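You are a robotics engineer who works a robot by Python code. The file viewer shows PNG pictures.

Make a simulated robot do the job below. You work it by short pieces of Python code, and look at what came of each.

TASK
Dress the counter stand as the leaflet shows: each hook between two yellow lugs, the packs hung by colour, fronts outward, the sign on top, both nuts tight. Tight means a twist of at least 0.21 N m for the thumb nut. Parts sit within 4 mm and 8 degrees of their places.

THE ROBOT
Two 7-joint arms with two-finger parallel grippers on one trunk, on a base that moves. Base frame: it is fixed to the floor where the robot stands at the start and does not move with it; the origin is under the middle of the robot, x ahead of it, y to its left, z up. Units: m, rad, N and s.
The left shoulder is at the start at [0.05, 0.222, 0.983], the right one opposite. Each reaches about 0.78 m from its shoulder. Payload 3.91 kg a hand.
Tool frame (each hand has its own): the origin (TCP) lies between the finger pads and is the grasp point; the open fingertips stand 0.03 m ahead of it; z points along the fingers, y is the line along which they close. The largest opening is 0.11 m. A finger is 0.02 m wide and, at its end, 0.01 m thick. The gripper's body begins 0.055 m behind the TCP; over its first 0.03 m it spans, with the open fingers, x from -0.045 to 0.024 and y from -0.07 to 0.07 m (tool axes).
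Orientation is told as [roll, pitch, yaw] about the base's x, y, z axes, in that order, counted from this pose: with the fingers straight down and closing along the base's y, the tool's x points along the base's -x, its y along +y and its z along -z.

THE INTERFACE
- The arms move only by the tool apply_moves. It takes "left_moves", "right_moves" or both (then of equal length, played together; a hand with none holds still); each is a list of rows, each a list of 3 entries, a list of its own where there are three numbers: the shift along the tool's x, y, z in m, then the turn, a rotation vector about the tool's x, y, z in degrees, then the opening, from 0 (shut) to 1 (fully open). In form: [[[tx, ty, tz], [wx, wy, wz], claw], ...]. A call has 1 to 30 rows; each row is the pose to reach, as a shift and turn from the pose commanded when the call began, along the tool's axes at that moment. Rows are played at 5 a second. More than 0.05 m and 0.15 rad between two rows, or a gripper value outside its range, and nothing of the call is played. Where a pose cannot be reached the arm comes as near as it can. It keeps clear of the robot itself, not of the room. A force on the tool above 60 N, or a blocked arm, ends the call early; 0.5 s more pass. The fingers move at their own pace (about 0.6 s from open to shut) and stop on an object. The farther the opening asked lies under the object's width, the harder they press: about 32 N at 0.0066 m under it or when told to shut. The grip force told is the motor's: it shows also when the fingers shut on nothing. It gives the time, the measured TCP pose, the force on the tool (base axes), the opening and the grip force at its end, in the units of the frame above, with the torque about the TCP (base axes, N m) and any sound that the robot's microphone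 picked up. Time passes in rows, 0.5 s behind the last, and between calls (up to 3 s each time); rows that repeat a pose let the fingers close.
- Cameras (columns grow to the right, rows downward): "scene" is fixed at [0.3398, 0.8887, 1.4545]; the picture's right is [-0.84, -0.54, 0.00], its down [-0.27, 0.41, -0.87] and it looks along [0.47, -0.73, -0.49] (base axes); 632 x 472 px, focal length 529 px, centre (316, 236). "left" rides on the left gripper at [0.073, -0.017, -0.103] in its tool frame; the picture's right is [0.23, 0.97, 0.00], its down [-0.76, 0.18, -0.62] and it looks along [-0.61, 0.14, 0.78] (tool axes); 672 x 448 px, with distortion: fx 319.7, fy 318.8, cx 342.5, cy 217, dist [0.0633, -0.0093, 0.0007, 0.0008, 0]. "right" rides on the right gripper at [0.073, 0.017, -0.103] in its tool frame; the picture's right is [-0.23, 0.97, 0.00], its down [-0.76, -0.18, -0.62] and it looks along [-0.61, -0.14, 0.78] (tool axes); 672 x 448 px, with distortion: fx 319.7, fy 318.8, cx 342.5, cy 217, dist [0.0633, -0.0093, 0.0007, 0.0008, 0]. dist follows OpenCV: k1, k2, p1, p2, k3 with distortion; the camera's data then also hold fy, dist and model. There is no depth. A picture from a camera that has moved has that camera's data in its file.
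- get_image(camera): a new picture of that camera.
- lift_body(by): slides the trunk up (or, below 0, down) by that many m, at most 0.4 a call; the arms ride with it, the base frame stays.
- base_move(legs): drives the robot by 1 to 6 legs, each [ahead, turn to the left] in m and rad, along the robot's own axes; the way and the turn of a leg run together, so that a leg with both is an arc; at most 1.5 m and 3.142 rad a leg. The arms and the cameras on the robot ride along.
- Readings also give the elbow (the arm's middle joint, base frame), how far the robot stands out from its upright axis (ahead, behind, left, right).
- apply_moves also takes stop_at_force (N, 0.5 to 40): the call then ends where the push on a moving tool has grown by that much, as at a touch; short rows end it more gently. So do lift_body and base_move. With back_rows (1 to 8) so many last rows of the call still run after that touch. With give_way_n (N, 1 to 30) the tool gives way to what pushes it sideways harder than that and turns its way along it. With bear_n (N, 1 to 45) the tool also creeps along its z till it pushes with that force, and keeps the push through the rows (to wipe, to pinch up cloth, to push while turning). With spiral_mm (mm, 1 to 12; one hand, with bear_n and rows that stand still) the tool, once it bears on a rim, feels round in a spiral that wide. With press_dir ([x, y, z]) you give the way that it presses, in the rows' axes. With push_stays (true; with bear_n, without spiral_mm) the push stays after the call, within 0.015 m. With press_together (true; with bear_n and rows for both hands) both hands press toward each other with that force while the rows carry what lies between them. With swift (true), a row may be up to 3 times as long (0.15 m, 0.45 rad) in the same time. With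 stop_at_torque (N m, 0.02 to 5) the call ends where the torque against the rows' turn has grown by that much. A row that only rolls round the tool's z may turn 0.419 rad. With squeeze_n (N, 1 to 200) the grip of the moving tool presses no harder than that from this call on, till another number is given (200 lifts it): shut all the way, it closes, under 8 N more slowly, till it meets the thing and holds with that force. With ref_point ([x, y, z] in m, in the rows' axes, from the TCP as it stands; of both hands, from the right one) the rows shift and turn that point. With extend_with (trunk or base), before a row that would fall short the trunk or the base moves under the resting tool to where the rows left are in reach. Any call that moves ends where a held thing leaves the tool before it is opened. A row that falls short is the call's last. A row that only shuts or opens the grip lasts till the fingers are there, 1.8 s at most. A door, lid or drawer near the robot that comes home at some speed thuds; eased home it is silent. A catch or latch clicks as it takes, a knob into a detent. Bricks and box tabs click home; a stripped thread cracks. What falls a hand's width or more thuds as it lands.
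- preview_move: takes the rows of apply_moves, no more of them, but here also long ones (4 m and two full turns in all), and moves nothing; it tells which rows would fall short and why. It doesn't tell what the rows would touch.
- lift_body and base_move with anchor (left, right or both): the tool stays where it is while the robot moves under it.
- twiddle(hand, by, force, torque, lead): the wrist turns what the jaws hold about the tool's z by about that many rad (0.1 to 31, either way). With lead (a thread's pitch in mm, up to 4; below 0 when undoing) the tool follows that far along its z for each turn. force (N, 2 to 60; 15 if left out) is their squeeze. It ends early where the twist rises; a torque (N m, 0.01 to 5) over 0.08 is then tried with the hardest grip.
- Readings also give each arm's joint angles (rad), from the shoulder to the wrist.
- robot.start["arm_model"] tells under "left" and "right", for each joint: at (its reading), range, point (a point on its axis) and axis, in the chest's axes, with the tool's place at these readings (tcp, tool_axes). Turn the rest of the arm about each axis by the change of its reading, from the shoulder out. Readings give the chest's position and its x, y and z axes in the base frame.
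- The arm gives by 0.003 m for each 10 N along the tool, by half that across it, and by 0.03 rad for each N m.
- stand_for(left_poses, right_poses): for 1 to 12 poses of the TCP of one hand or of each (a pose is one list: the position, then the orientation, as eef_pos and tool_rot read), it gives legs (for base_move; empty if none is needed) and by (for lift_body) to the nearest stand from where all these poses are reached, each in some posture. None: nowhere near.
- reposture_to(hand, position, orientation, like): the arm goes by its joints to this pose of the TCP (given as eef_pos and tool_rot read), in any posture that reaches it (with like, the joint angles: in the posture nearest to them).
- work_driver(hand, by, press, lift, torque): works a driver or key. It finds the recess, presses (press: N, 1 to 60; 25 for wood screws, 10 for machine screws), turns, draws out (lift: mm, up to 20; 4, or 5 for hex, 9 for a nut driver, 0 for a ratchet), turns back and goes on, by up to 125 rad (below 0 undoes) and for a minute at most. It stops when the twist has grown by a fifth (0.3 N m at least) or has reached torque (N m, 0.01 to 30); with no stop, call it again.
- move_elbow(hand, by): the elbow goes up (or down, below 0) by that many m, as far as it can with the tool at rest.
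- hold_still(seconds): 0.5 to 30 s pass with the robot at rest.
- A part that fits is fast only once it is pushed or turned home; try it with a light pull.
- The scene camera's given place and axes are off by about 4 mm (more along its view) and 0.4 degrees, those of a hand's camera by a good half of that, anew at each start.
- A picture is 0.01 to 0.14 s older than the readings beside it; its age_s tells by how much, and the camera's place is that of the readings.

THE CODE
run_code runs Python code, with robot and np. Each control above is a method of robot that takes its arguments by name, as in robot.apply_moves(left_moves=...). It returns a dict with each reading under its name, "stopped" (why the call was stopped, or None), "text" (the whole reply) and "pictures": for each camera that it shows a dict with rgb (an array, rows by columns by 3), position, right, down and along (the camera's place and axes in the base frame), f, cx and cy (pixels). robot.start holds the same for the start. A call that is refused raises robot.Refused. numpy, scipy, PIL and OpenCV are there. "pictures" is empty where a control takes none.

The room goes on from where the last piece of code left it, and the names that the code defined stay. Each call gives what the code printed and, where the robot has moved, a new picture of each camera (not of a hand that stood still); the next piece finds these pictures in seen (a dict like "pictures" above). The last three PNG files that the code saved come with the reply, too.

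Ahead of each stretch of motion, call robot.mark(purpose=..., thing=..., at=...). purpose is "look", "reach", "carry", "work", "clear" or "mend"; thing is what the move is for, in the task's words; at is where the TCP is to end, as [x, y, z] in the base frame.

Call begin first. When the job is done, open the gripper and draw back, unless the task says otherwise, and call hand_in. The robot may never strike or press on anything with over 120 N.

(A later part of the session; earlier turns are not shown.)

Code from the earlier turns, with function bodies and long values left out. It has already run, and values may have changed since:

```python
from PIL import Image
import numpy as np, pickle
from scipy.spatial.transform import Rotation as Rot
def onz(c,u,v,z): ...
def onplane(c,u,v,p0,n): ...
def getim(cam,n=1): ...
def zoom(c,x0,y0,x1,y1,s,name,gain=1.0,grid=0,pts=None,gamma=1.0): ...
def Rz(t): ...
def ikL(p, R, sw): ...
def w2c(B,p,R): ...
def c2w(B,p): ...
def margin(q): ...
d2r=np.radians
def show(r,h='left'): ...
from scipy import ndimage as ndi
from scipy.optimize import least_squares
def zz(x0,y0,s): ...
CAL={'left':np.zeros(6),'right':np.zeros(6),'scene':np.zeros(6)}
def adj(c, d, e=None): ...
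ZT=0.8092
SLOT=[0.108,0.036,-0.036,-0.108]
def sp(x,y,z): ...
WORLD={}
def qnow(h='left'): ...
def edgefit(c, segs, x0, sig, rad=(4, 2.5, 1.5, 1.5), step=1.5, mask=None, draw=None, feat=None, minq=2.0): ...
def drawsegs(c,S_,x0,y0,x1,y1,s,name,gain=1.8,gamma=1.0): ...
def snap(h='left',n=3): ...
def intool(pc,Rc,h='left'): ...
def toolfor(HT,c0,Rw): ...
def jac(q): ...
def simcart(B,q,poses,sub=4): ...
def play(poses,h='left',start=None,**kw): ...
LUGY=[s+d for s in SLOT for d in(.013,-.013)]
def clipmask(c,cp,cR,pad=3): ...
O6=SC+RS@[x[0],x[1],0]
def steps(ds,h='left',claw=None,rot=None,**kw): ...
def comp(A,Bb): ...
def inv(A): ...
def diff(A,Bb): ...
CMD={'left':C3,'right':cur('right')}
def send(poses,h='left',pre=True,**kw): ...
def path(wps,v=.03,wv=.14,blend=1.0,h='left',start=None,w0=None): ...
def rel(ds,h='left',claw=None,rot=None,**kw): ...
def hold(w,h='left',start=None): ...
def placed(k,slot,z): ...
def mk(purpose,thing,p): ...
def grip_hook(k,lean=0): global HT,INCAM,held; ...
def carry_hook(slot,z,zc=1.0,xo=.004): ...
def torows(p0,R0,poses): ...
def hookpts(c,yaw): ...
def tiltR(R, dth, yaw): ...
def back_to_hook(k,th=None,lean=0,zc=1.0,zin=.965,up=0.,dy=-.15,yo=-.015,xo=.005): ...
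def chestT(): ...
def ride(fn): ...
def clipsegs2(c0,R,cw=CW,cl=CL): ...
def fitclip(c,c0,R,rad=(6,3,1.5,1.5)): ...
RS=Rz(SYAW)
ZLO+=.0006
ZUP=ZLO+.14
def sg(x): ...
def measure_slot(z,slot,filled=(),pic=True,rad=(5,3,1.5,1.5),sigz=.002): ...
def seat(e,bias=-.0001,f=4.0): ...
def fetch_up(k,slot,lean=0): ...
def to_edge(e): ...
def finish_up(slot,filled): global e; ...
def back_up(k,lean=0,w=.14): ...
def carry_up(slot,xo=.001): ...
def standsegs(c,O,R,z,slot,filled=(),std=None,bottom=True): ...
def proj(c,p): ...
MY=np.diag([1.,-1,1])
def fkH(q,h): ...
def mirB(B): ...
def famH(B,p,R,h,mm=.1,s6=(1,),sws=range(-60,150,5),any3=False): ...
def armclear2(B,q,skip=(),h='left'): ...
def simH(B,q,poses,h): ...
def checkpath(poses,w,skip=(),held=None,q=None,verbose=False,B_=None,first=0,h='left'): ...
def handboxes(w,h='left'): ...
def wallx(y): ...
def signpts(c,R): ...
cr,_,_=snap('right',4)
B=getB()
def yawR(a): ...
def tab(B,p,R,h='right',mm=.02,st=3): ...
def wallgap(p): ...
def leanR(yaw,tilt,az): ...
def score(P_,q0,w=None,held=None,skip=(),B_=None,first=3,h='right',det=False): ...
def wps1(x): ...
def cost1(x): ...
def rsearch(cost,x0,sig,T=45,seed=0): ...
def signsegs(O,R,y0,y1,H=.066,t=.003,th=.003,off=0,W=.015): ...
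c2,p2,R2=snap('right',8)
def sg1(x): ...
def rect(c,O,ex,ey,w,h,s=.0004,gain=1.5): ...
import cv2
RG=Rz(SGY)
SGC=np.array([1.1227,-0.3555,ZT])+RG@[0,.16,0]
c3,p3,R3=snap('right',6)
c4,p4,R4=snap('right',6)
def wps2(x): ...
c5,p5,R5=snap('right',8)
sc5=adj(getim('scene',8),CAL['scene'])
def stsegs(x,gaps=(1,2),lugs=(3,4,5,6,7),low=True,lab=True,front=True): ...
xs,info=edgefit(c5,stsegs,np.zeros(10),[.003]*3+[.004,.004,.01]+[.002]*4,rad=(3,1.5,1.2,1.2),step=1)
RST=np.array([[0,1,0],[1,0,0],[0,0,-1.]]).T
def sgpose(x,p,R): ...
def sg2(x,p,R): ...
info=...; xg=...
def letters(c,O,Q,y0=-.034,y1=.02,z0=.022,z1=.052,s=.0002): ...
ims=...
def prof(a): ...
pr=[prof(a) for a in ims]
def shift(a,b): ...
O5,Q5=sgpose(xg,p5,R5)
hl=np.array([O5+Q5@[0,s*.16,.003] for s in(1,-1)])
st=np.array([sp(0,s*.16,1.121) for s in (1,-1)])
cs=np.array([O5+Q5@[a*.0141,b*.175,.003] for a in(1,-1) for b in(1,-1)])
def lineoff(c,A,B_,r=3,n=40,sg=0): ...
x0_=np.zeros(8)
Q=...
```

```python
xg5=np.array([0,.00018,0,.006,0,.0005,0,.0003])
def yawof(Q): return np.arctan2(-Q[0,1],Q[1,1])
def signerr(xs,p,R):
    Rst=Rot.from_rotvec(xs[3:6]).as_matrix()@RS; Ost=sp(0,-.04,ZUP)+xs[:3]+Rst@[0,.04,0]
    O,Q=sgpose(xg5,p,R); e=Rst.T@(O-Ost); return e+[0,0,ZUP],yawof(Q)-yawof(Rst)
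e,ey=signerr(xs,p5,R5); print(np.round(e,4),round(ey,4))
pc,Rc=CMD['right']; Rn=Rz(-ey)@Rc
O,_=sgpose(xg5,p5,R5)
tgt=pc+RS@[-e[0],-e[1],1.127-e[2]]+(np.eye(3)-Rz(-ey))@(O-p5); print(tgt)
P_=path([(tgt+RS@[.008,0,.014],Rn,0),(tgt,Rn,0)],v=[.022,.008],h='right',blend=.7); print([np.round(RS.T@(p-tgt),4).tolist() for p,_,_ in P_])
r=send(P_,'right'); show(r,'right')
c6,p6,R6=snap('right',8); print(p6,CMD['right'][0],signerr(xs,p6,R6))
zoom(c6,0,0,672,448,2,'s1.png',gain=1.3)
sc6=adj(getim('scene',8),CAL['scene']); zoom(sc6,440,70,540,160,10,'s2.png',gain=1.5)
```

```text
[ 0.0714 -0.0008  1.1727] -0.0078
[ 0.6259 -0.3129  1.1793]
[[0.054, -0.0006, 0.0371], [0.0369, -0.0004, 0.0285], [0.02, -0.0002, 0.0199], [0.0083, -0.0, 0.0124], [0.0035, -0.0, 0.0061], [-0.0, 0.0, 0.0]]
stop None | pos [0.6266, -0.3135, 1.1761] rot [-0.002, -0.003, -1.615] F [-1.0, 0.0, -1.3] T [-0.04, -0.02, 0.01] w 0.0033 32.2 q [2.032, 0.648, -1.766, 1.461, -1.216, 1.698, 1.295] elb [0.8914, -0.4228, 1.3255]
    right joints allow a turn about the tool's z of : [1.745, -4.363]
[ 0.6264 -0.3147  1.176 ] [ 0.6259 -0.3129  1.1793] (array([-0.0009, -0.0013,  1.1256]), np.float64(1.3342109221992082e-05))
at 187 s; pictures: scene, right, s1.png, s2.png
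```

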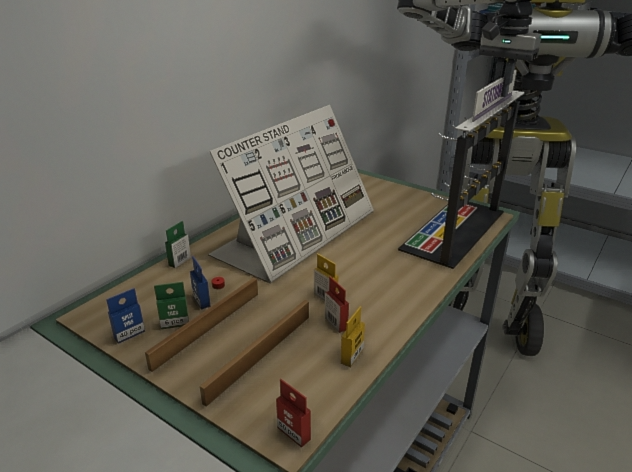

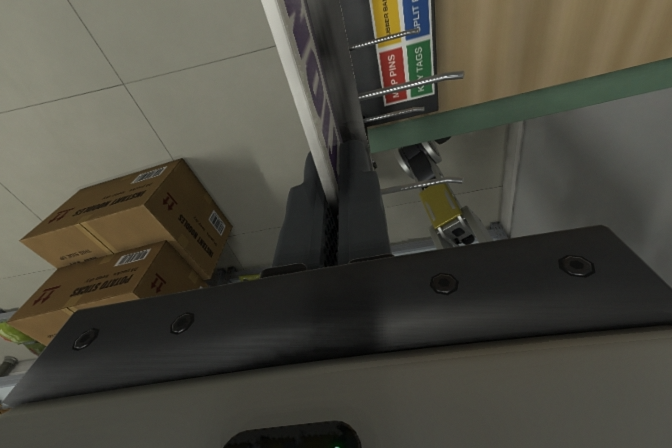

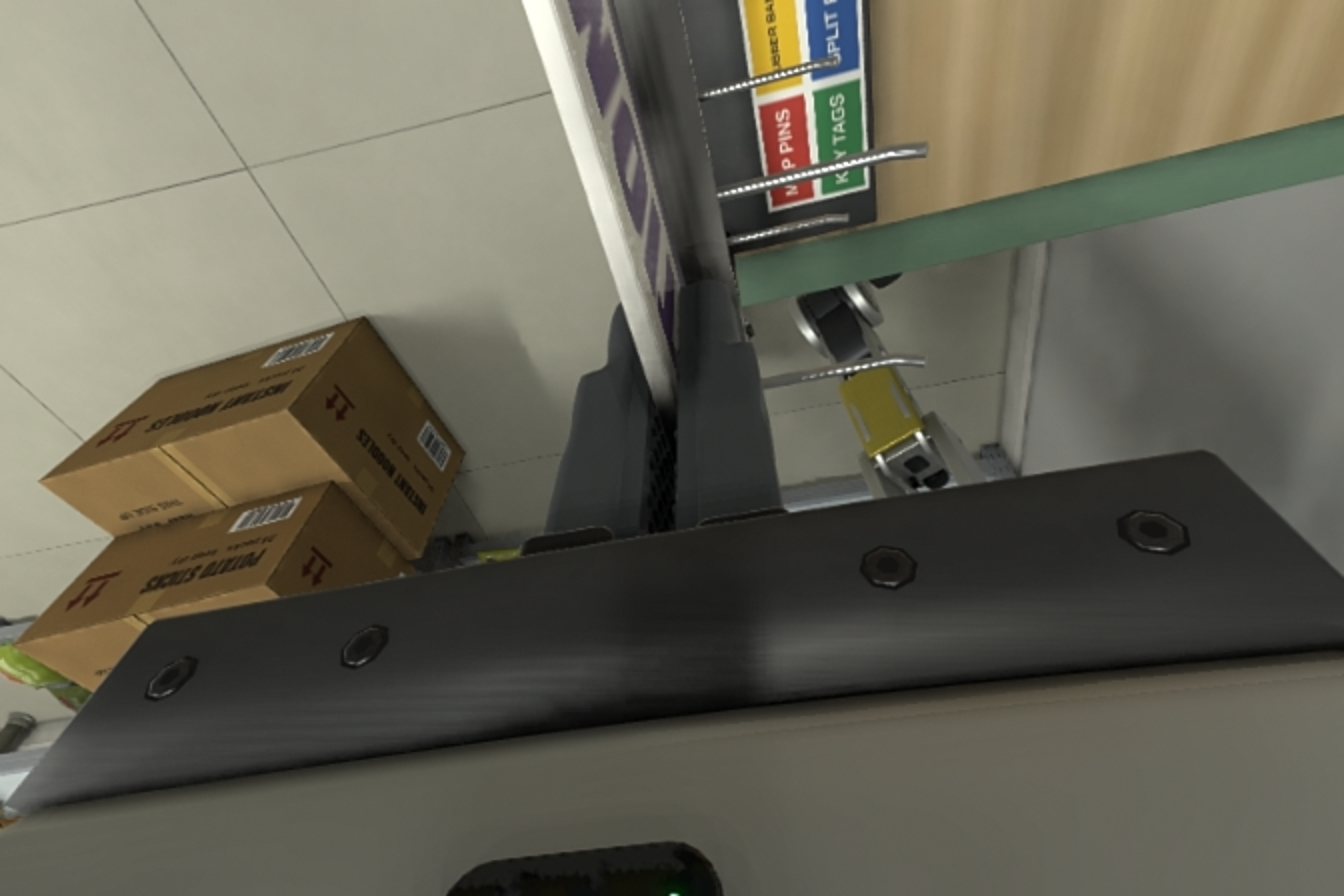

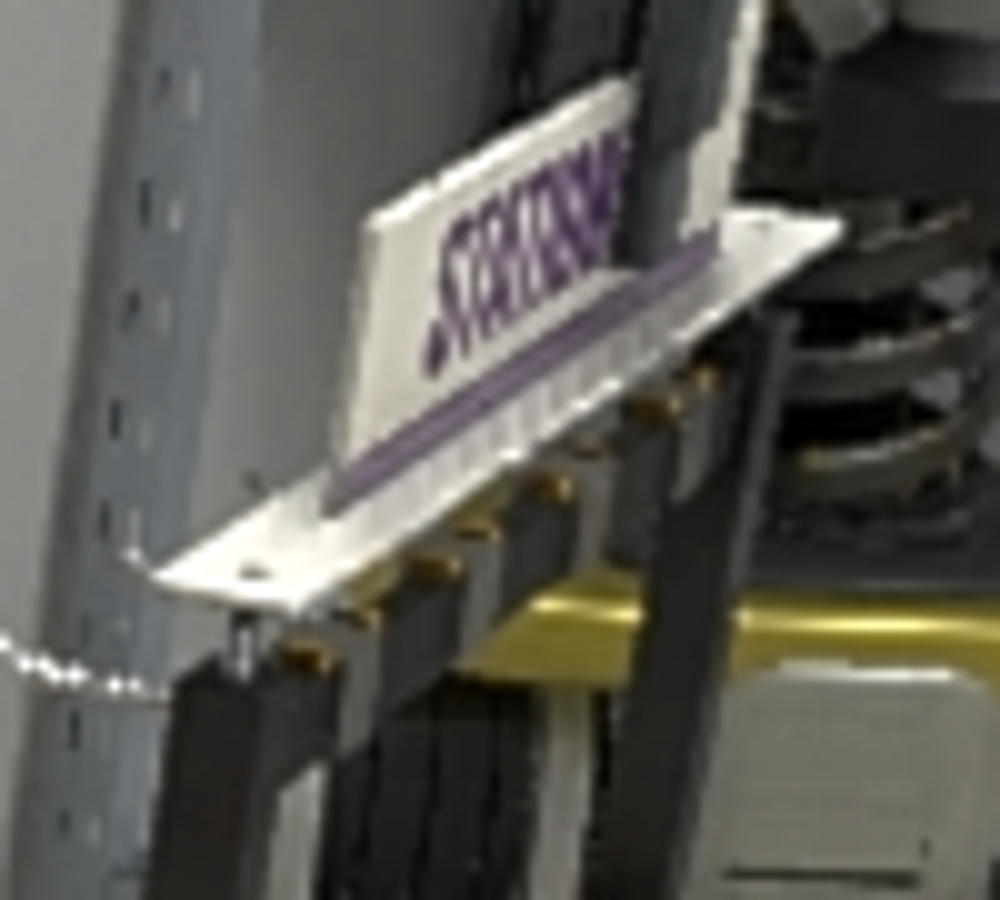

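```python
def gray(c): return np.asarray(c['rgb'],np.float32).mean(2)
def track(ca,cb,P,n=np.array([0,0,1.]),half=7):
    # picture patch round P (on a plane) from ca, found again in cb; returns the pixel in cb and the score
    u0=proj(cb,P); gx,gy=np.meshgrid(np.arange(-half,half+1.),np.arange(-half,half+1.))
    W=np.array([onplane(cb,u0[0]+a,u0[1]+b,P,n) for a,b in zip(gx.ravel(),gy.ravel())]); Ua=proj(ca,W)
    A=np.asarray(ca['rgb'],float); B_=np.asarray(cb['rgb'],float)
    T=np.stack([ndi.map_coordinates(A[...,k],[Ua[:,1],Ua[:,0]],order=3,mode='nearest') for k in range(3)],1); T=T-T.mean(0); T=(T/np.linalg.norm(T)).ravel()
    x0,y0=max(0,int(u0[0])-25),max(0,int(u0[1])-25); Bs=[ndi.spline_filter(B_[y0:y0+51,x0:x0+51,k],3) for k in range(3)]
    def res(d):
        V=np.stack([ndi.map_coordinates(b,[u0[1]+gy.ravel()+d[1]-y0,u0[0]+gx.ravel()+d[0]-x0],order=3,prefilter=False,mode='nearest') for b in Bs],1); V=V-V.mean(0); return (V/np.linalg.norm(V)).ravel()-T
    best=min(((np.sum(res((a,b))**2),a,b) for a in(-2,-1,0,1,2) for b in(-2,-1,0,1,2)))
    s=least_squares(res,best[1:]); return u0+s.x,1-np.sum(s.fun**2)/2,s.jac.T@s.jac
feats=[]
for u,z,hf in [((360,47),ZT+.009,5),((362,60),ZT+.009,5),((364,72),ZT+.009,4),((374,97),ZT+.009,4),((357,12),ZT+.009,5),((385,109),ZT+.0085,4),((420,101),ZT,7),((520,76),ZT,7),((620,52),ZT,7),((450,116),ZT,7),((600,86),ZT,7),((114,87),0,8),((60,101),0,7),((180,70),0,7),((85,42),0,7),((140,125),0,7),((487,150),0,7),((484,190),0,7)]:
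    P=onz(c5,*u,z); ub,sc_,Hh=track(c5,c6,P,half=hf); feats.append((P,ub,sc_,Hh)); print(u,np.round(ub-proj(c6,P),2),round(sc_,3),np.round(np.linalg.eigvalsh(Hh),3))
def camfit(c,feats,sp_=.001,sr=.003,minsc=.9):
    def cc(x): return adj(c,np.zeros(6),None) if x is None else moved(c,x)
    def res(x):
        c_=moved(c,x); o=[]
        for P,ub,s_,Hh in feats:
            if s_<minsc: continue
            w,V=np.linalg.eigh(Hh); o.append(np.sqrt(np.clip(w/w.max(),0,1))*(w>.08*w.max())*(V.T@(proj(c_,P)-ub))/.15)
        return np.concatenate(o+[x[:3]/sp_,x[3:]/sr])
    s=least_squares(res,np.zeros(6),loss='soft_l1',x_scale=[sp_]*3+[sr]*3); return s.x,np.sqrt(np.diag(np.linalg.inv(s.jac.T@s.jac))),s.fun[:-6]*.15
def moved(c,x):
    o=dict(c); Q=Rot.from_rotvec(x[3:]).as_matrix(); o['position']=c['position']+x[:3]
    for k in('right','down','along'): o[k]=Q@c[k]
    return o
xx,sd,rs=camfit(c6,feats); print(np.round(xx,4),np.round(sd,4),np.round(rs,2))
Q=Rot.from_rotvec(xx[3:]).as_matrix(); p6b=c6['position']+xx[:3]+Q@(p6-c6['position']); R6b=Q@R6; print(signerr(xs,p6b,R6b))
```

```text
(360, 47) [-1.19 -0.19] 0.995 [0.001 0.422]
(362, 60) [-0.72 -0.28] 0.923 [0.58  1.914]
(364, 72) [-0.56 -0.33] 0.951 [0.902 1.032]
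(374, 97) [-0.56 -0.33] 0.994 [0.012 0.953]
(357, 12) [ 0.88 -1.09] 0.792 [0.081 0.227]
(385, 109) [-0.9  -0.32] 0.978 [0.143 0.29 ]
(420, 101) [-1.02 -0.09] 0.996 [0.008 0.28 ]
(520, 76) [ 0.37 -0.3 ] 0.995 [0.006 0.342]
code114:11: RuntimeWarning: divide by zero encountered in divide
  V=np.stack([ndi.map_coordinates(b,[u0[1]+gy.ravel()+d[1]-y0,u0[0]+gx.ravel()+d[0]-x0],order=3,prefilter=False,mode='nearest') for b in Bs],1); V=V-V.mean(0); return (V/np.linalg.norm(V)).ravel()-T
code114:11: RuntimeWarning: invalid value encountered in divide
  V=np.stack([ndi.map_coordinates(b,[u0[1]+gy.ravel()+d[1]-y0,u0[0]+gx.ravel()+d[0]-x0],order=3,prefilter=False,mode='nearest') for b in Bs],1); V=V-V.mean(0); return (V/np.linalg.norm(V)).ravel()-T
scipy/optimize/_numdiff.py:686: RuntimeWarning: invalid value encountered in subtract
  df = [f_eval - f0 for f_eval in f_evals]
Traceback (most recent call last):
  File "code114", line 16, in <module>
    P=onz(c5,*u,z); ub,sc_,Hh=track(c5,c6,P,half=hf); feats.append((P,ub,sc_,Hh)); print(u,np.round(ub-proj(c6,P),2),round(sc_,3),np.round(np.linalg.eigvalsh(Hh),3))
                              ~~~~~^^^^^^^^^^^^^^^^^
  File "code114", line 13, in track
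    s=least_squares(res,best[1:]); return u0+s.x,1-np.sum(s.fun**2)/2,s.jac.T@s.jac
ValueError: Residuals are not finite in the initial point.
at 187 s; pictures: none, as the robot has not moved
```

```python
FE=[((360,47),ZT+.009,5),((362,60),ZT+.009,5),((364,72),ZT+.009,4),((374,97),ZT+.009,4),((385,109),ZT+.0085,4),((420,101),ZT,7),((520,76),ZT,7),((450,116),ZT,7),((540,98),ZT,7),((114,87),0,8),((60,101),0,7),((180,70),0,7),((85,42),0,7),((140,125),0,7),((487,150),0,7),((484,190),0,7)]
def locate(c,p,R,vb=True):
    feats=[]
    for u,z,hf in FE:
        P=onz(c5,*u,z); ub,sc_,Hh=track(c5,c,P,half=hf); feats.append((P,ub,sc_,Hh))
        if vb: print(u,np.round(ub-proj(c,P),2),round(sc_,3),np.round(np.linalg.eigvalsh(Hh),3))
    xx,sd,rs=camfit(c,feats); print(np.round(xx,4),np.round(sd,4),np.round(rs,2) if vb else '')
    Q=Rot.from_rotvec(xx[3:]).as_matrix(); return c['position']+xx[:3]+Q@(p-c['position']),Q@R
p6b,R6b=locate(c6,p6,R6); print(signerr(xs,p6b,R6b))
O6,Q6=sgpose(xg5,p6b,R6b)
hl=np.array([O6+Q6@[0,s*.16,.003] for s in(1,-1)]); cs=np.array([O6+Q6@[a*.0141,b*.175,.003] for a in(1,-1) for b in(1,-1)])
st=np.array([sp(0,s*.16,z) for s in (1,-1) for z in (1.109,1.121)])
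zoom(sc6,450,110,490,150,22,'s1.png',gain=1.4,pts=proj(sc6,np.vstack([hl,st,cs])))
zoom(sc6,495,80,535,120,22,'s2.png',gain=1.4,pts=proj(sc6,np.vstack([hl,st,cs])))
```

```text
(360, 47) [-1.19 -0.19] 0.995 [0.001 0.422]
(362, 60) [-0.72 -0.28] 0.923 [0.58  1.914]
(364, 72) [-0.56 -0.33] 0.951 [0.902 1.032]
(374, 97) [-0.56 -0.33] 0.994 [0.012 0.953]
(385, 109) [-0.9  -0.32] 0.978 [0.143 0.29 ]
(420, 101) [-1.02 -0.09] 0.996 [0.008 0.28 ]
(520, 76) [ 0.37 -0.3 ] 0.995 [0.006 0.342]
(450, 116) [-1.94  0.09] 0.691 [0.178 0.367]
(540, 98) [ 0.96 -1.17] 0.933 [0.013 0.494]
(114, 87) [ 0.52 -0.31] 0.972 [0.607 1.225]
(60, 101) [ 0.14 -0.2 ] 0.98 [0.048 1.575]
(180, 70) [-1.35  0.19] 0.984 [0.039 1.512]
(85, 42) [ 0.17 -0.91] 0.972 [0.051 1.343]
(140, 125) [2.12 2.17] 0.982 [0.066 1.741]
(487, 150) [ 1.  -2.3] 0.953 [0.018 0.228]
(484, 190) [ 0.72 -0.2 ] 0.97 [0.19  0.234]
Traceback (most recent call last):
  File "code115", line 10, in <module>
    p6b,R6b=locate(c6,p6,R6); print(signerr(xs,p6b,R6b))
            ~~~~~~^^^^^^^^^^
  File "code115", line 8, in locate
    xx,sd,rs=camfit(c,feats); print(np.round(xx,4),np.round(sd,4),np.round(rs,2) if vb else '')
             ^^^^^^
NameError: name 'camfit' is not defined
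at 187 s; pictures: none, as the robot has not moved
```

```python
def moved(c,x):
    o=dict(c); Q=Rot.from_rotvec(x[3:]).as_matrix(); o['position']=c['position']+x[:3]
    for k in('right','down','along'): o[k]=Q@c[k]
    return o
def camfit(c,feats,sp_=.001,sr=.003,minsc=.9):
    def res(x):
        c_=moved(c,x); o=[]
        for P,ub,s_,Hh in feats:
            if s_<minsc: continue
            w,V=np.linalg.eigh(Hh); o.append(np.sqrt(np.clip(w/w.max(),0,1))*(w>.08*w.max())*(V.T@(proj(c_,P)-ub))/.15)
        return np.concatenate(o+[x[:3]/sp_,x[3:]/sr])
    s=least_squares(res,np.zeros(6),loss='soft_l1',x_scale=[sp_]*3+[sr]*3); return s.x,np.sqrt(np.diag(np.linalg.inv(s.jac.T@s.jac))),s.fun[:-6]*.15
p6b,R6b=locate(c6,p6,R6,False); print(signerr(xs,p6b,R6b))
O6,Q6=sgpose(xg5,p6b,R6b)
hl=np.array([O6+Q6@[0,s*.16,.003] for s in(1,-1)]); cs=np.array([O6+Q6@[a*.0141,b*.175,.003] for a in(1,-1) for b in(1,-1)])
st=np.array([sp(0,s*.16,z) for s in (1,-1) for z in (1.109,1.121)])
zoom(sc6,450,110,490,150,22,'s1.png',gain=1.4,pts=proj(sc6,np.vstack([hl,st,cs])))
zoom(sc6,495,80,535,120,22,'s2.png',gain=1.4,pts=proj(sc6,np.vstack([hl,st,cs])))
```

```text
[ 0.0022 -0.0006 -0.0004 -0.0003  0.0026 -0.0011] [0.0003 0.0003 0.0006 0.0005 0.0004 0.0004] 
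(array([ 0.0009, -0.0018,  1.1254]), np.float64(-0.0010538706120033284))
at 187 s; pictures: s1.png, s2.png
```

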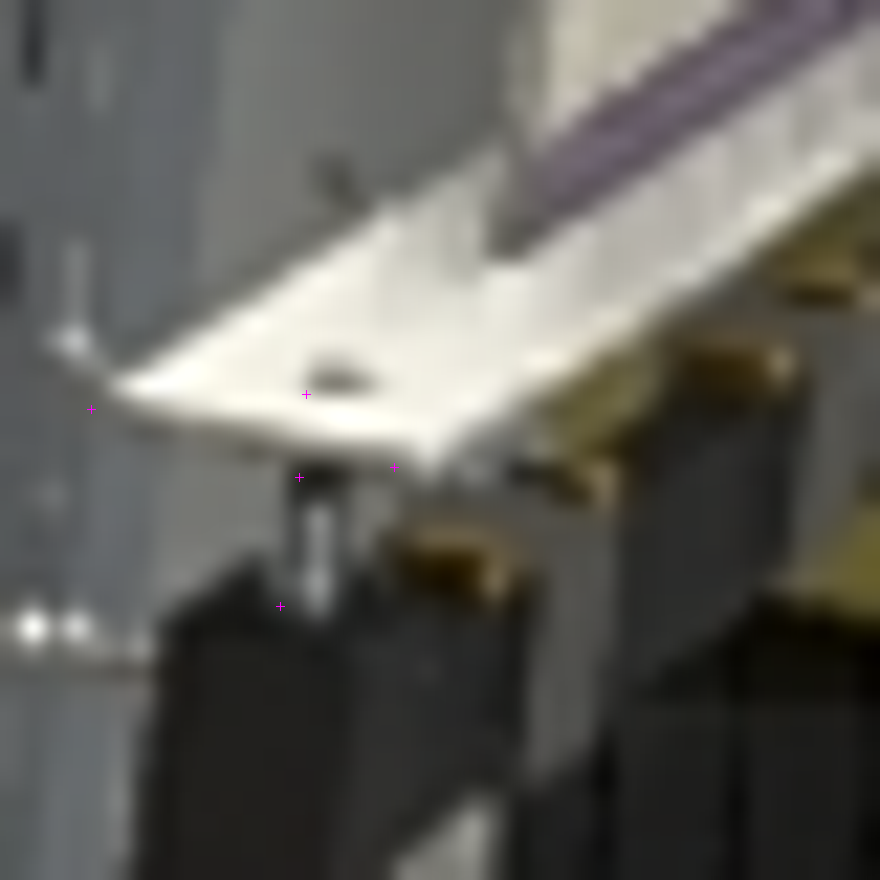

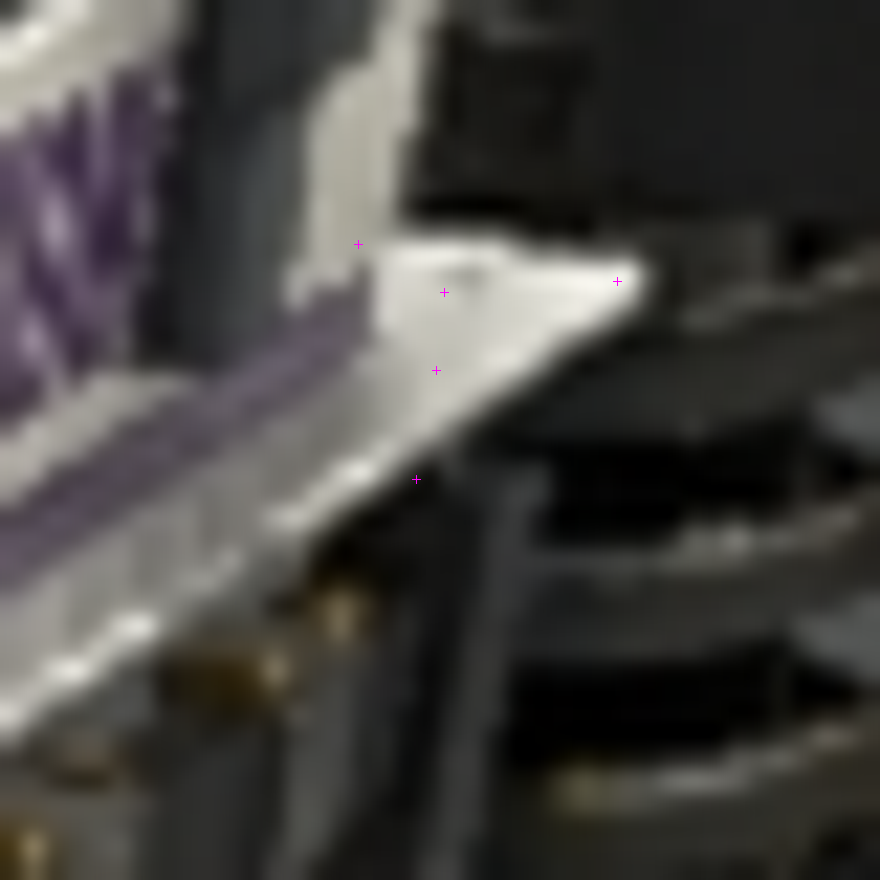

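```python
def prong(c,slot,z,x0,x1):
    def sg(x):
        o=[]
        A,B_=sp(x0,SLOT[slot]+x[0],z-.0165),sp(x1,SLOT[slot]+x[0]+x[1],z-.0165)
        n=np.cross(B_-A,A-c['position']); n/=np.linalg.norm(n)
        return [(A+s*x[2]*n,B_+s*x[2]*n,0) for s in(1,-1)]
    x,info=edgefit(c,sg,[0,0,.002],[.004,.001,.0003],rad=(2,1.2,1.2),step=.7); return np.round(x*1000,2),info['rms']
print('c5',prong(c5,2,ZUP,.014,.03),'c6',prong(c6,2,ZUP,.018,.03),prong(c6,3,ZUP,.03,.055),prong(c6,2,ZLO,.02,.035))
r=rel([RS@[0,.0017,0]],'right'); show(r,'right')
c7,p7,R7=snap('right',8); print(signerr(xs,p7,R7)); p7b,R7b=locate(c7,p7,R7,False); print(signerr(xs,p7b,R7b))
print('c7',prong(c7,2,ZUP,.018,.03),prong(c7,3,ZUP,.03,.055),prong(c7,2,ZLO,.02,.035))
zoom(c7,340,20,480,210,7,'s1.png',gain=1.3,pts=proj(c7,np.array([sp(a,SLOT[s],z-.0165+b) for s in(2,3) for z in(ZUP,ZLO) for a,b in((.02,0),(.061,0),(.074,.0055))])))
```

```text
c5 (array([ 0.37, -0.04,  1.52]), 0.11) c6 (array([-0.33, -0.11,  1.37]), 0.12) (array([ 0.38, -0.06,  1.27]), 0.17) (array([-0.66,  0.14,  0.88]), 0.12)
stop None | pos [0.6279, -0.312, 1.1752] rot [-0.002, -0.003, -1.615] F [-0.9, -0.1, -0.7] T [-0.05, -0.01, 0.03] w 0.0033 32.0 q [2.03, 0.648, -1.766, 1.45, -1.218, 1.7, 1.286] elb [0.8906, -0.4223, 1.3229]
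    right joints allow a turn about the tool's z of : [1.745, -4.189]
(array([0.0005, 0.0012, 1.1258]), np.float64(0.0008751170392191018))
[ 0.0011 -0.0013 -0.0005  0.0007  0.0029 -0.001 ] [0.0003 0.0004 0.0006 0.0006 0.0004 0.0005] 
(array([0.0012, 0.0001, 1.1253]), np.float64(-0.0001557877295452481))
c7 (array([-0.04, -0.11,  1.32]), 0.11) (array([ 0.58, -0.21,  1.32]), 0.13) (array([-0.3 , -0.13,  0.92]), 0.1)
at 188 s; pictures: scene, s1.png
```

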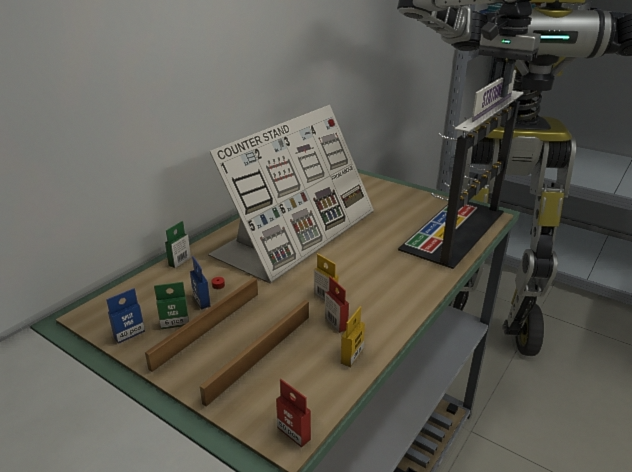

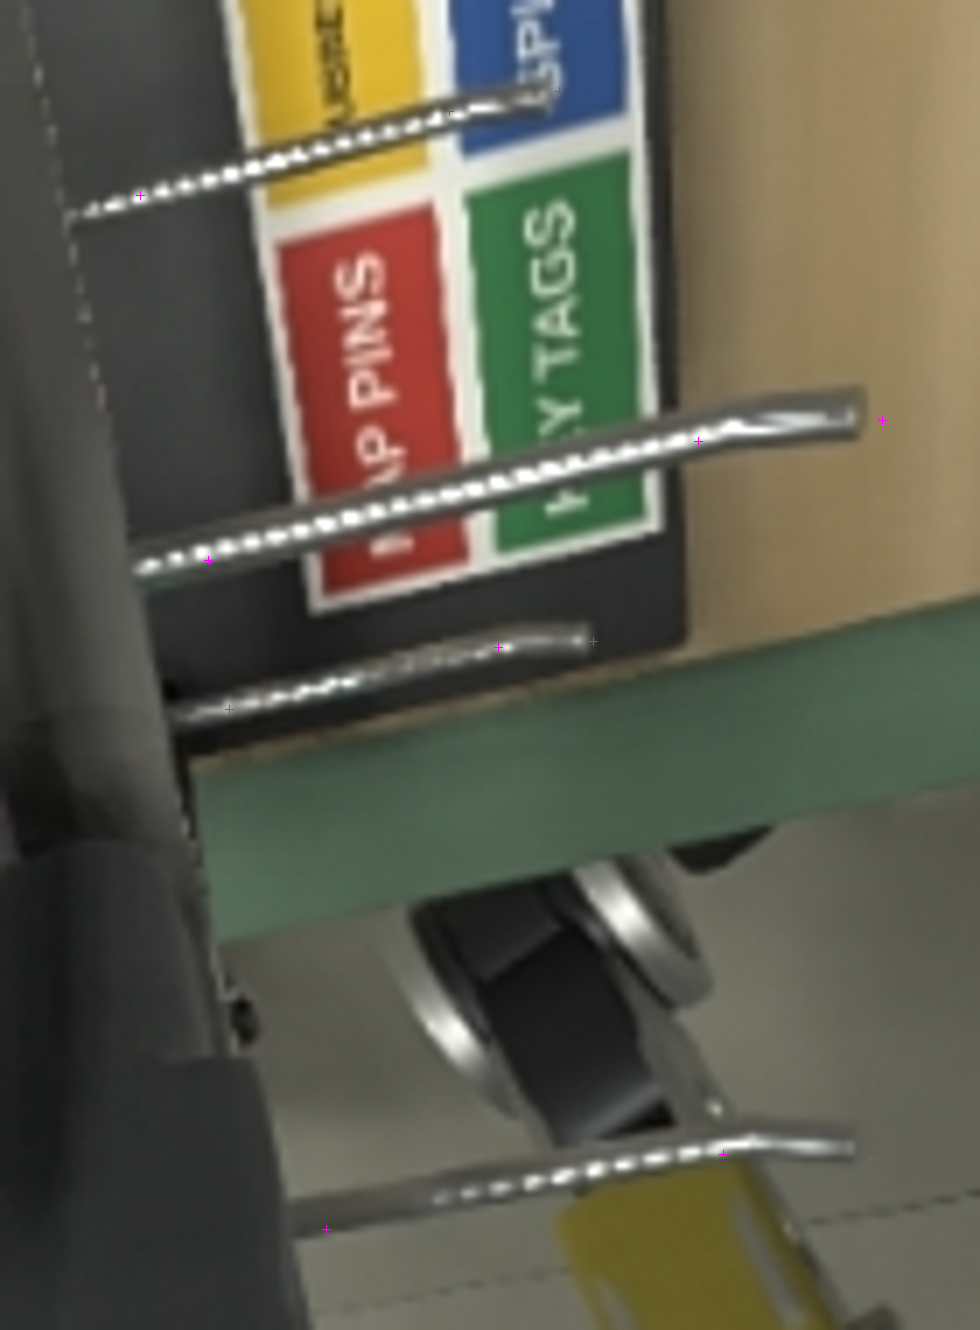

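```python
d0=RS@[-.0008,-.0002,0]
r=rel([d0+[0,0,-z] for z in (.001,.0025,.004,.0055,.007,.009,.012,.015,.017,.0185,.02)],'right',stop_at_force=3); show(r,'right')
c8,p8,R8=snap('right',6); print(signerr(xs,p8,R8))
sc8=adj(getim('scene',6),CAL['scene']); zoom(sc8,440,70,540,160,10,'s2.png',gain=1.5)
```

```text
STOPPED stopped in row 11 (right hand): the force on the tool changed by as much as was asked; the commanded pose now lies on the row's line, as far along as the tool got
stop stopped in row 11 (right hand): the force on the tool changed by as much as was asked; the commanded pose now lies on the row's line, as far along as the tool got | pos [0.6274, -0.3116, 1.1606] rot [-0.002, -0.003, -1.617] F [0.0, 0.2, 0.5] T [-0.04, -0.01, -0.01] w 0.0033 31.6 q [2.002, 0.658, -1.775, 1.478, -1.239, 1.667, 1.297] elb [0.8955, -0.419, 1.3168]
    right joints allow a turn about the tool's z of : [1.745, -4.363]
    stopped in row 11 (right hand) : the force on the tool changed by as much as was asked; the commanded pose now lies on the row's line, as far along as the tool got
(array([0.0001, 0.0011, 1.1092]), np.float64(-0.00039553879117011637))
at 190 s; pictures: scene, right, s2.png
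```

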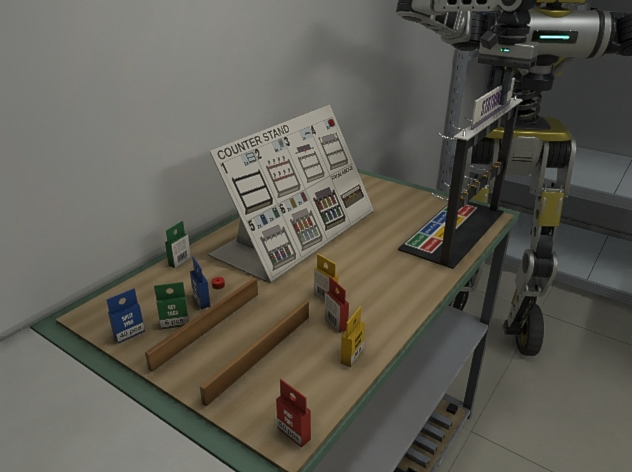

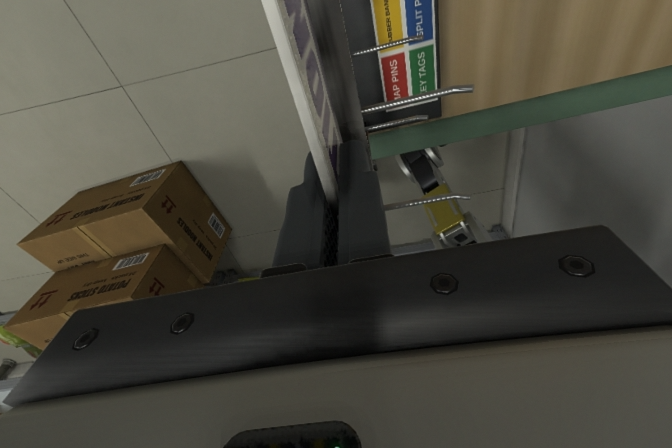

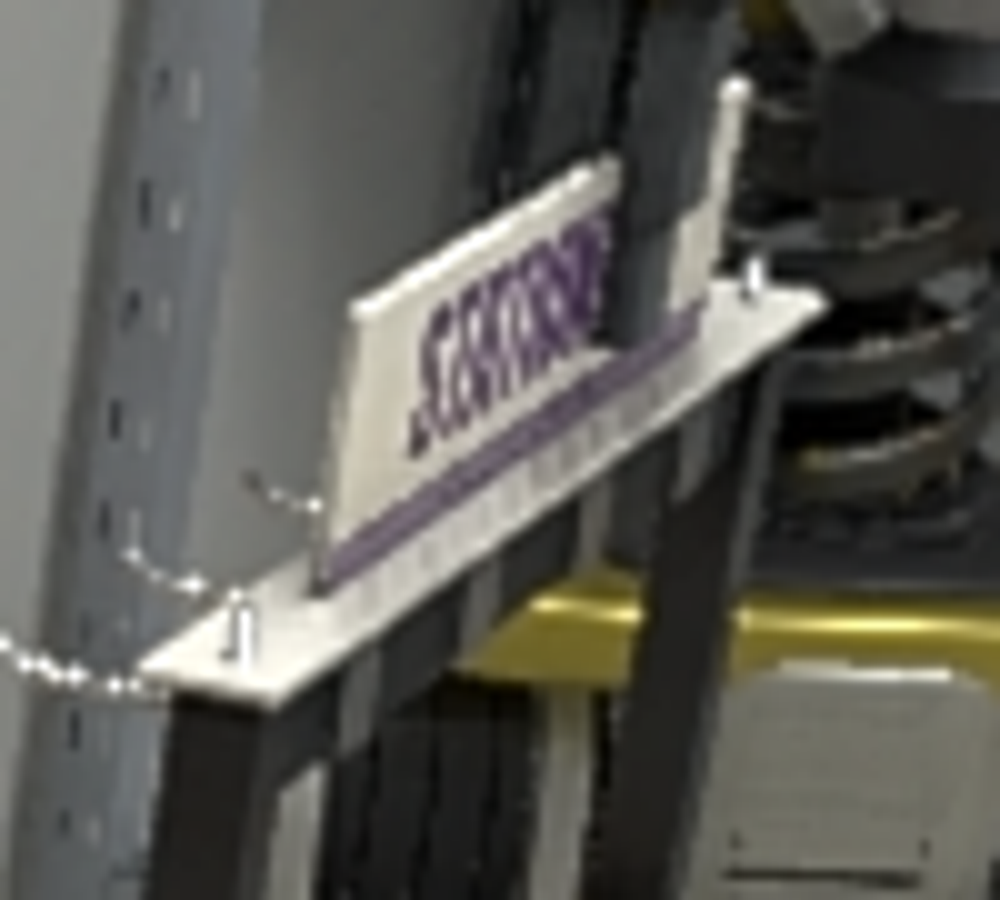

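```python
print(np.round(p8,4),CMD['right'][0]); CMD['right']=(np.array(CMD['right'][0])*0+p8+[-.0003,.0004,.0022],CMD['right'][1])
WORLD['sign']=signpts(sp(0,0,1.109),RS)
N2=np.array([1.0125,-.357,ZT])
for yaw in(-90,-45,0,45,90):
    print('yaw',yaw); tab(B,N2+[0,0,.033],yawR(yaw),st=3) if yaw in(0,90) else None
    Rm=yawR((yaw-92.7)/2)
    P_=path([(CMD['right'][0]+[0,0,.058],CMD['right'][1],.3),(CMD['right'][0]+[.09,-.01,.06],yawR(-92.7+(yaw+92.7)*.2),.4),(np.array([.9,-.345,1.05]),yawR(-92.7+(yaw+92.7)*.7),.45),(N2+[0,0,.12],yawR(yaw),.45),(N2+[0,0,.033],yawR(yaw),.45)],v=.035,h='right',w0=.3)
    print({k:np.round(v,3) for k,v in score(P_,qnow('right'),skip=('nut2',),first=3).items()})
zoom(cr,140,90,560,330,3.2,'s1.png',gain=2.5,gamma=.8)
```

```text
[ 0.6274 -0.3124  1.1596] [ 0.6286 -0.3116  1.1616]
yaw -90
{'ew': np.float64(-0.008), 'hc': np.float64(0.0), 'ac': np.float64(0.046), 'oc': np.int64(9), 'mm': np.float64(0.176), 'er': np.float64(0.0), 'dq': np.float64(0.159), 'n': np.int64(19), 'q': array([ 1.746,  1.64 , -2.37 ,  1.679, -1.663,  0.953,  0.525])}
yaw -45
{'ew': np.float64(-0.008), 'hc': np.float64(0.001), 'ac': np.float64(0.046), 'oc': np.int64(9), 'mm': np.float64(0.17), 'er': np.float64(0.0), 'dq': np.float64(0.155), 'n': np.int64(19), 'q': array([ 1.704,  1.637, -2.332,  1.679, -1.66 ,  0.949, -0.26 ])}
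yaw 0
   sw 60 [ 0.92  1.62 -1.6   1.67 -1.62  0.89 -1.04] m0.84 (0.0111, 'wall', 'elbow')
{'ew': np.float64(-0.008), 'hc': np.float64(0.013), 'ac': np.float64(0.046), 'oc': np.int64(9), 'mm': np.float64(0.162), 'er': np.float64(0.0), 'dq': np.float64(0.178), 'n': np.int64(19), 'q': array([ 1.665,  1.635, -2.295,  1.679, -1.657,  0.945, -1.045])}
yaw 45
{'ew': np.float64(-0.008), 'hc': np.float64(0.014), 'ac': np.float64(0.046), 'oc': np.int64(9), 'mm': np.float64(0.152), 'er': np.float64(0.0), 'dq': np.float64(0.202), 'n': np.int64(22), 'q': array([ 1.628,  1.633, -2.261,  1.679, -1.655,  0.942, -1.83 ])}
yaw 90
   sw 60 [ 0.92  1.62 -1.6   1.67 -1.62  0.89 -2.61] m0.39 (0.0111, 'wall', 'elbow')
{'ew': np.float64(-0.008), 'hc': np.float64(0.014), 'ac': np.float64(0.046), 'oc': np.int64(9), 'mm': np.float64(0.141), 'er': np.float64(0.0), 'dq': np.float64(0.191), 'n': np.int64(27), 'q': array([ 1.593,  1.631, -2.229,  1.679, -1.652,  0.939, -2.615])}
at 190 s; pictures: s1.png
```

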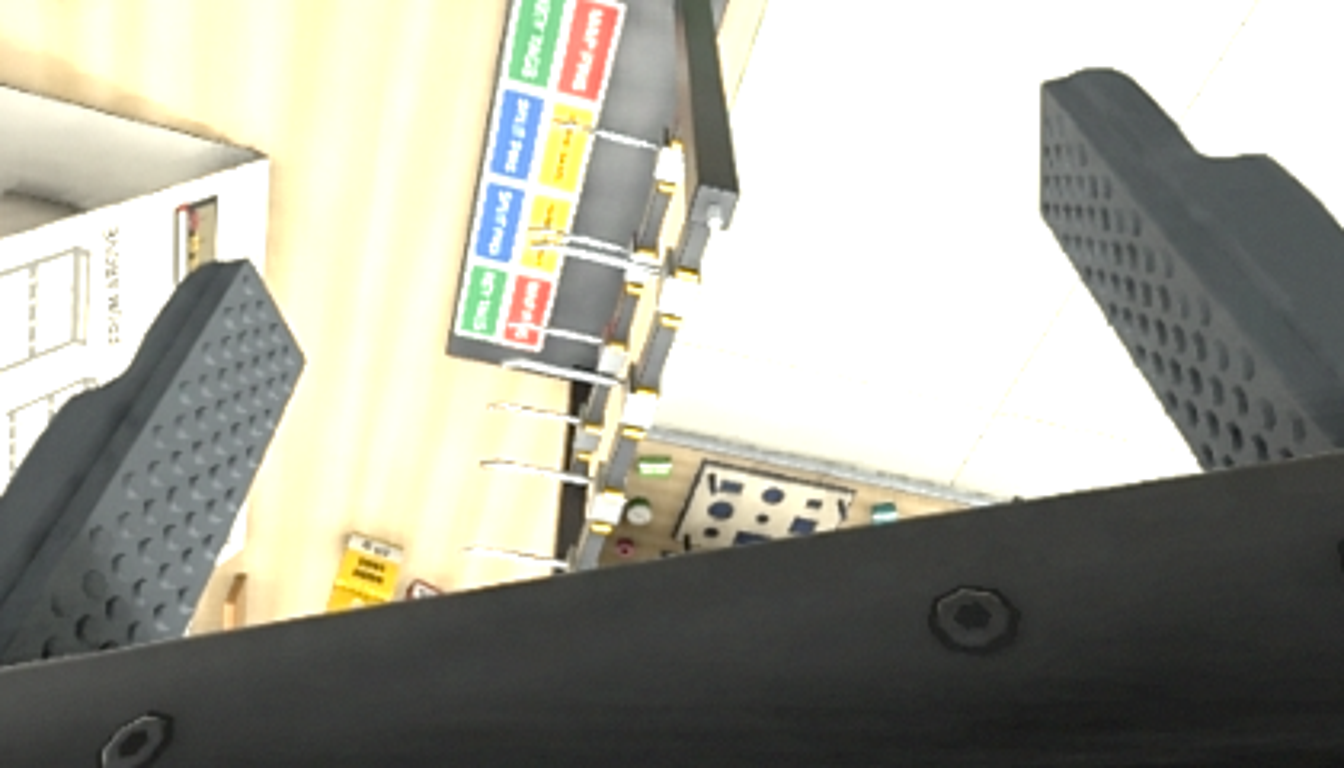

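```python
def simbase(B0,B1,q,p,R,h,n=8):
    for t in np.linspace(0,1,n+1)[1:]:
        Bt=tuple(np.array(B0)*(1-t)+np.array(B1)*t); q=simH(Bt,q,[(p,R,0)],h)[-1]
    return q
pu=CMD['right'][0]+[0,0,.06]; Ru=CMD['right'][1]
qu=simH(B,qnow('right'),path([(pu,Ru,.3)],h='right'),'right')[-1]
STR=sp(0,-.16,0)
for hd,back in((128,0),(135,0),(142,0),(135,.04)):
  for yaw,yaw2 in((-90,-90),(-30,-30),(30,30)):
    B1=(B[0]-back*np.cos(d2r(125)),B[1]-back*np.sin(d2r(125)),d2r(hd),B[3]); q1=simbase(B,B1,qu,pu,Ru,'right')
    P_=path([(pu+[.10,-.02,0],yawR(-92.7+(yaw+92.7)*.2),.4),(np.array([.92,-.37,1.04]),yawR(-92.7+(yaw+92.7)*.7),.45),(N2+[-.005,-.005,.12],yawR(yaw),.45),(N2+[0,0,.033],yawR(yaw),.45)],v=.035,h='right',w0=.3,start=(pu,Ru))
    s=score(P_,q1,skip=('nut2',),first=0,B_=B1)
    P2=path([(N2+[-.01,-.005,.1],yawR(yaw),.25),(np.array([.80,-.42,1.15]),yawR((yaw+yaw2)/2),.25),(STR+[.02,0,1.19],yawR(yaw2),.25),(STR+[0,0,1.145],yawR(yaw2),.25)],v=.035,h='right',w0=.25,start=P_[-1][:2])
    s2=score(P2,s['q'],skip=('nut2',),first=0,B_=B1)
    print(hd,back,yaw,[{k:np.round(v,3).tolist() for k,v in a.items() if k in('ew','hc','mm','q')} for a in(s,s2)])
z5=zz(140,90,3.2); pr_,Rr_=np.array([0.6808,-0.5588,1.409]),None
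```

```text
128 0 -90 [{'ew': 0.029, 'hc': 0.0, 'mm': 0.023, 'q': [2.177, 2.283, -2.355, 1.729, -2.005, 1.355, 0.31]}, {'ew': 0.029, 'hc': 0.003, 'mm': 0.0, 'q': [2.079, 1.017, -1.722, 2.14, -1.195, 1.667, 1.784]}]
128 0 -30 [{'ew': 0.026, 'hc': 0.018, 'mm': 0.019, 'q': [2.135, 2.256, -2.357, 1.729, -1.976, 1.32, -0.721]}, {'ew': 0.026, 'hc': 0.003, 'mm': 0.0, 'q': [2.08, 1.017, -1.723, 2.14, -1.195, 1.667, 0.737]}]
128 0 30 [{'ew': 0.024, 'hc': 0.018, 'mm': 0.016, 'q': [2.096, 2.231, -2.357, 1.729, -1.951, 1.287, -1.753]}, {'ew': 0.024, 'hc': 0.003, 'mm': 0.002, 'q': [2.071, 1.017, -1.713, 2.14, -1.197, 1.671, -0.309]}]
135 0 -90 [{'ew': 0.051, 'hc': 0.0, 'mm': 0.0, 'q': [1.193, 2.053, -2.108, 1.728, -1.491, 0.686, 0.372]}, {'ew': 0.052, 'hc': 0.003, 'mm': 0.124, 'q': [-0.201, 2.286, 0.415, 2.238, -0.921, 1.259, 1.574]}]
135 0 -30 [{'ew': 0.049, 'hc': 0.018, 'mm': 0.0, 'q': [1.238, 2.066, -2.126, 1.728, -1.514, 0.711, -0.673]}, {'ew': 0.05, 'hc': 0.003, 'mm': 0.124, 'q': [-0.224, 2.253, 0.451, 2.238, -0.944, 1.289, 0.549]}]
135 0 30 [{'ew': 0.039, 'hc': 0.018, 'mm': 0.0, 'q': [1.935, 2.372, -2.232, 1.728, -1.908, 1.231, -1.808]}, {'ew': 0.038, 'hc': 0.003, 'mm': 0.001, 'q': [1.685, 1.186, -1.232, 2.238, -1.25, 1.887, -0.198]}]
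142 0 -90 [{'ew': 0.061, 'hc': 0.0, 'mm': 0.0, 'q': [1.588, 2.382, -2.217, 1.704, -1.683, 0.945, 0.27]}, {'ew': 0.061, 'hc': 0.003, 'mm': 0.009, 'q': [0.049, 2.114, 0.224, 2.327, -0.992, 1.388, 1.659]}]
142 0 -30 [{'ew': 0.06, 'hc': 0.018, 'mm': 0.0, 'q': [1.609, 2.393, -2.214, 1.704, -1.698, 0.965, -0.78]}, {'ew': 0.06, 'hc': 0.003, 'mm': 0.01, 'q': [0.034, 2.084, 0.251, 2.327, -1.007, 1.415, 0.629]}]
142 0 30 [{'ew': 0.059, 'hc': 0.018, 'mm': 0.001, 'q': [1.784, 2.49, -2.177, 1.704, -1.824, 1.132, -1.864]}, {'ew': 0.059, 'hc': 0.003, 'mm': 0.0, 'q': [-0.019, 2.003, 0.338, 2.327, -1.047, 1.489, -0.373]}]
135 0.04 -90 [{'ew': 0.018, 'hc': 0.0, 'mm': 0.0, 'q': [1.647, 2.088, -2.241, 1.67, -1.684, 0.975, 0.415]}, {'ew': 0.018, 'hc': 0.003, 'mm': 0.001, 'q': [1.656, 1.123, -1.242, 2.089, -1.328, 1.901, 1.798]}]
135 0.04 -30 [{'ew': 0.018, 'hc': 0.018, 'mm': 0.0, 'q': [1.659, 2.093, -2.245, 1.67, -1.691, 0.983, -0.633]}, {'ew': 0.018, 'hc': 0.003, 'mm': 0.0, 'q': [1.653, 1.123, -1.238, 2.089, -1.328, 1.902, 0.752]}]
135 0.04 30 [{'ew': 0.018, 'hc': 0.018, 'mm': 0.0, 'q': [1.644, 2.086, -2.24, 1.67, -1.682, 0.973, -1.679]}, {'ew': 0.018, 'hc': 0.003, 'mm': 0.001, 'q': [1.655, 1.123, -1.24, 2.089, -1.328, 1.902, -0.296]}]
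at 190 s; pictures: none, as the robot has not moved
```

```python
def allik(B,p,R,h,sws=range(-30,181,15),mm=0.02):
    pc,Rc=w2c(B,p,R)
    if h=='right': pc,Rc=MY@pc,MY@Rc@MY
    for sw in sws:
        for q in ikL(pc,Rc,d2r(sw)):
            if margin(q)>mm and q[5]>0: E=c2w(B,fkH(q,h)[2]); print('  sw',sw,np.round(q,2),'elb',np.round(E,2),'wall %.3f'%(wallgap(E)-.07))
print('here'); allik(B,N2+[0,0,.033],yawR(0),'right')
for B1 in [(0.663,-0.837,d2r(100),1.218),(0.60,-0.84,d2r(100),1.218),(0.62,-0.88,d2r(116),1.218)]:
    print(B1); allik(B1,N2+[0,0,.033],yawR(0),'right',sws=range(15,150,15))
```

```text
here
  sw -30 [ 1.88  0.51  2.5   1.67  1.19  0.5  -2.94] elb [ 0.87 -0.4   1.28] wall 0.253
  sw 0 [-1.01  2.3  -0.44  1.67 -0.    0.26 -2.04] elb [ 0.97 -0.44  1.31] wall 0.155
  sw 15 [-0.89  2.13 -0.36  1.67 -0.78  0.34 -1.41] elb [ 1.02 -0.47  1.3 ] wall 0.108
  sw 30 [-0.75  1.94 -0.3   1.67 -1.19  0.5  -1.14] elb [ 1.06 -0.5   1.28] wall 0.067
  sw 45 [-0.54  1.76 -0.33  1.67 -1.44  0.69 -1.05] elb [ 1.09 -0.53  1.25] wall 0.035
  sw 60 [ 0.92  1.62 -1.6   1.67 -1.62  0.89 -1.04] elb [ 1.11 -0.56  1.21] wall 0.013
  sw 75 [-0.82  1.38  0.33  1.67 -1.78  1.09 -1.07] elb [ 1.12 -0.59  1.17] wall 0.003
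  sw 90 [-0.61  1.19  0.3   1.67 -1.93  1.28 -1.13] elb [ 1.11 -0.61  1.12] wall 0.007
  sw 105 [-0.48  1.01  0.36  1.67 -2.08  1.46 -1.22] elb [ 1.1  -0.63  1.07] wall 0.023
  sw 120 [-0.35  0.84  0.44  1.67 -2.25  1.62 -1.33] elb [ 1.07 -0.64  1.03] wall 0.050
  sw 135 [-0.23  0.67  0.53  1.67 -2.44  1.76 -1.47] elb [ 1.03 -0.64  0.99] wall 0.088
  sw 150 [-0.1   0.51  0.64  1.67 -2.65  1.87 -1.63] elb [ 0.99 -0.64  0.96] wall 0.132
(0.663, -0.837, np.float64(1.7453292519943295), 1.218)
  sw 60 [ 1.58  1.14 -2.24  1.5  -1.51  0.91 -1.05] elb [ 1.11 -0.57  1.21] wall 0.012
  sw 75 [ 1.16  1.2  -1.66  1.5  -1.7   1.1  -1.06] elb [ 1.12 -0.59  1.17] wall -0.000
  sw 90 [ 0.71  1.16 -1.04  1.5  -1.87  1.27 -1.1 ] elb [ 1.12 -0.61  1.12] wall -0.000
  sw 105 [ 0.42  1.04 -0.59  1.5  -2.05  1.44 -1.17] elb [ 1.11 -0.63  1.08] wall 0.011
  sw 120 [ 0.29  0.88 -0.29  1.5  -2.23  1.59 -1.27] elb [ 1.08 -0.64  1.04] wall 0.035
  sw 135 [ 0.25  0.71 -0.06  1.5  -2.43  1.72 -1.39] elb [ 1.05 -0.64  1.  ] wall 0.067
(0.6, -0.84, np.float64(1.7453292519943295), 1.218)
  sw 60 [ 1.52  1.21 -2.16  1.36 -1.43  0.94 -1.29] elb [ 1.06 -0.59  1.2 ] wall 0.061
  sw 75 [ 1.04  1.25 -1.51  1.36 -1.64  1.1  -1.28] elb [ 1.07 -0.61  1.16] wall 0.053
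  sw 90 [ 0.6   1.19 -0.88  1.36 -1.83  1.27 -1.31] elb [ 1.06 -0.63  1.12] wall 0.055
  sw 105 [ 0.36  1.07 -0.46  1.36 -2.02  1.42 -1.37] elb [ 1.05 -0.64  1.08] wall 0.067
  sw 120 [ 0.27  0.91 -0.18  1.36 -2.22  1.57 -1.46] elb [ 1.03 -0.64  1.05] wall 0.089
  sw 135 [ 0.25  0.75  0.04  1.36 -2.42  1.69 -1.57] elb [ 1.   -0.64  1.01] wall 0.119
(0.62, -0.88, np.float64(2.0245819323134224), 1.218)
  sw 15 [-1.    2.07 -0.26  1.39 -0.52  0.5  -1.73] elb [ 0.98 -0.51  1.28] wall 0.144
  sw 30 [-0.93  1.91 -0.13  1.39 -0.92  0.62 -1.49] elb [ 1.01 -0.53  1.26] wall 0.110
  sw 45 [-0.9   1.75  0.05  1.39 -1.22  0.77 -1.36] elb [ 1.04 -0.56  1.23] wall 0.083
  sw 60 [ 1.09  1.54 -1.74  1.39 -1.45  0.93 -1.3 ] elb [ 1.05 -0.59  1.2 ] wall 0.065
  sw 75 [-0.38  1.41 -0.07  1.39 -1.65  1.1  -1.3 ] elb [ 1.06 -0.61  1.16] wall 0.057
  sw 90 [-0.36  1.24  0.12  1.39 -1.84  1.27 -1.33] elb [ 1.06 -0.63  1.12] wall 0.060
  sw 105 [-0.29  1.08  0.25  1.39 -2.03  1.43 -1.4 ] elb [ 1.04 -0.64  1.08] wall 0.073
  sw 120 [-0.19  0.92  0.38  1.39 -2.22  1.57 -1.48] elb [ 1.02 -0.65  1.04] wall 0.096
  sw 135 [-0.09  0.77  0.5   1.39 -2.43  1.7  -1.6 ] elb [ 0.99 -0.64  1.01] wall 0.127
at 190 s; pictures: none, as the robot has not moved
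```

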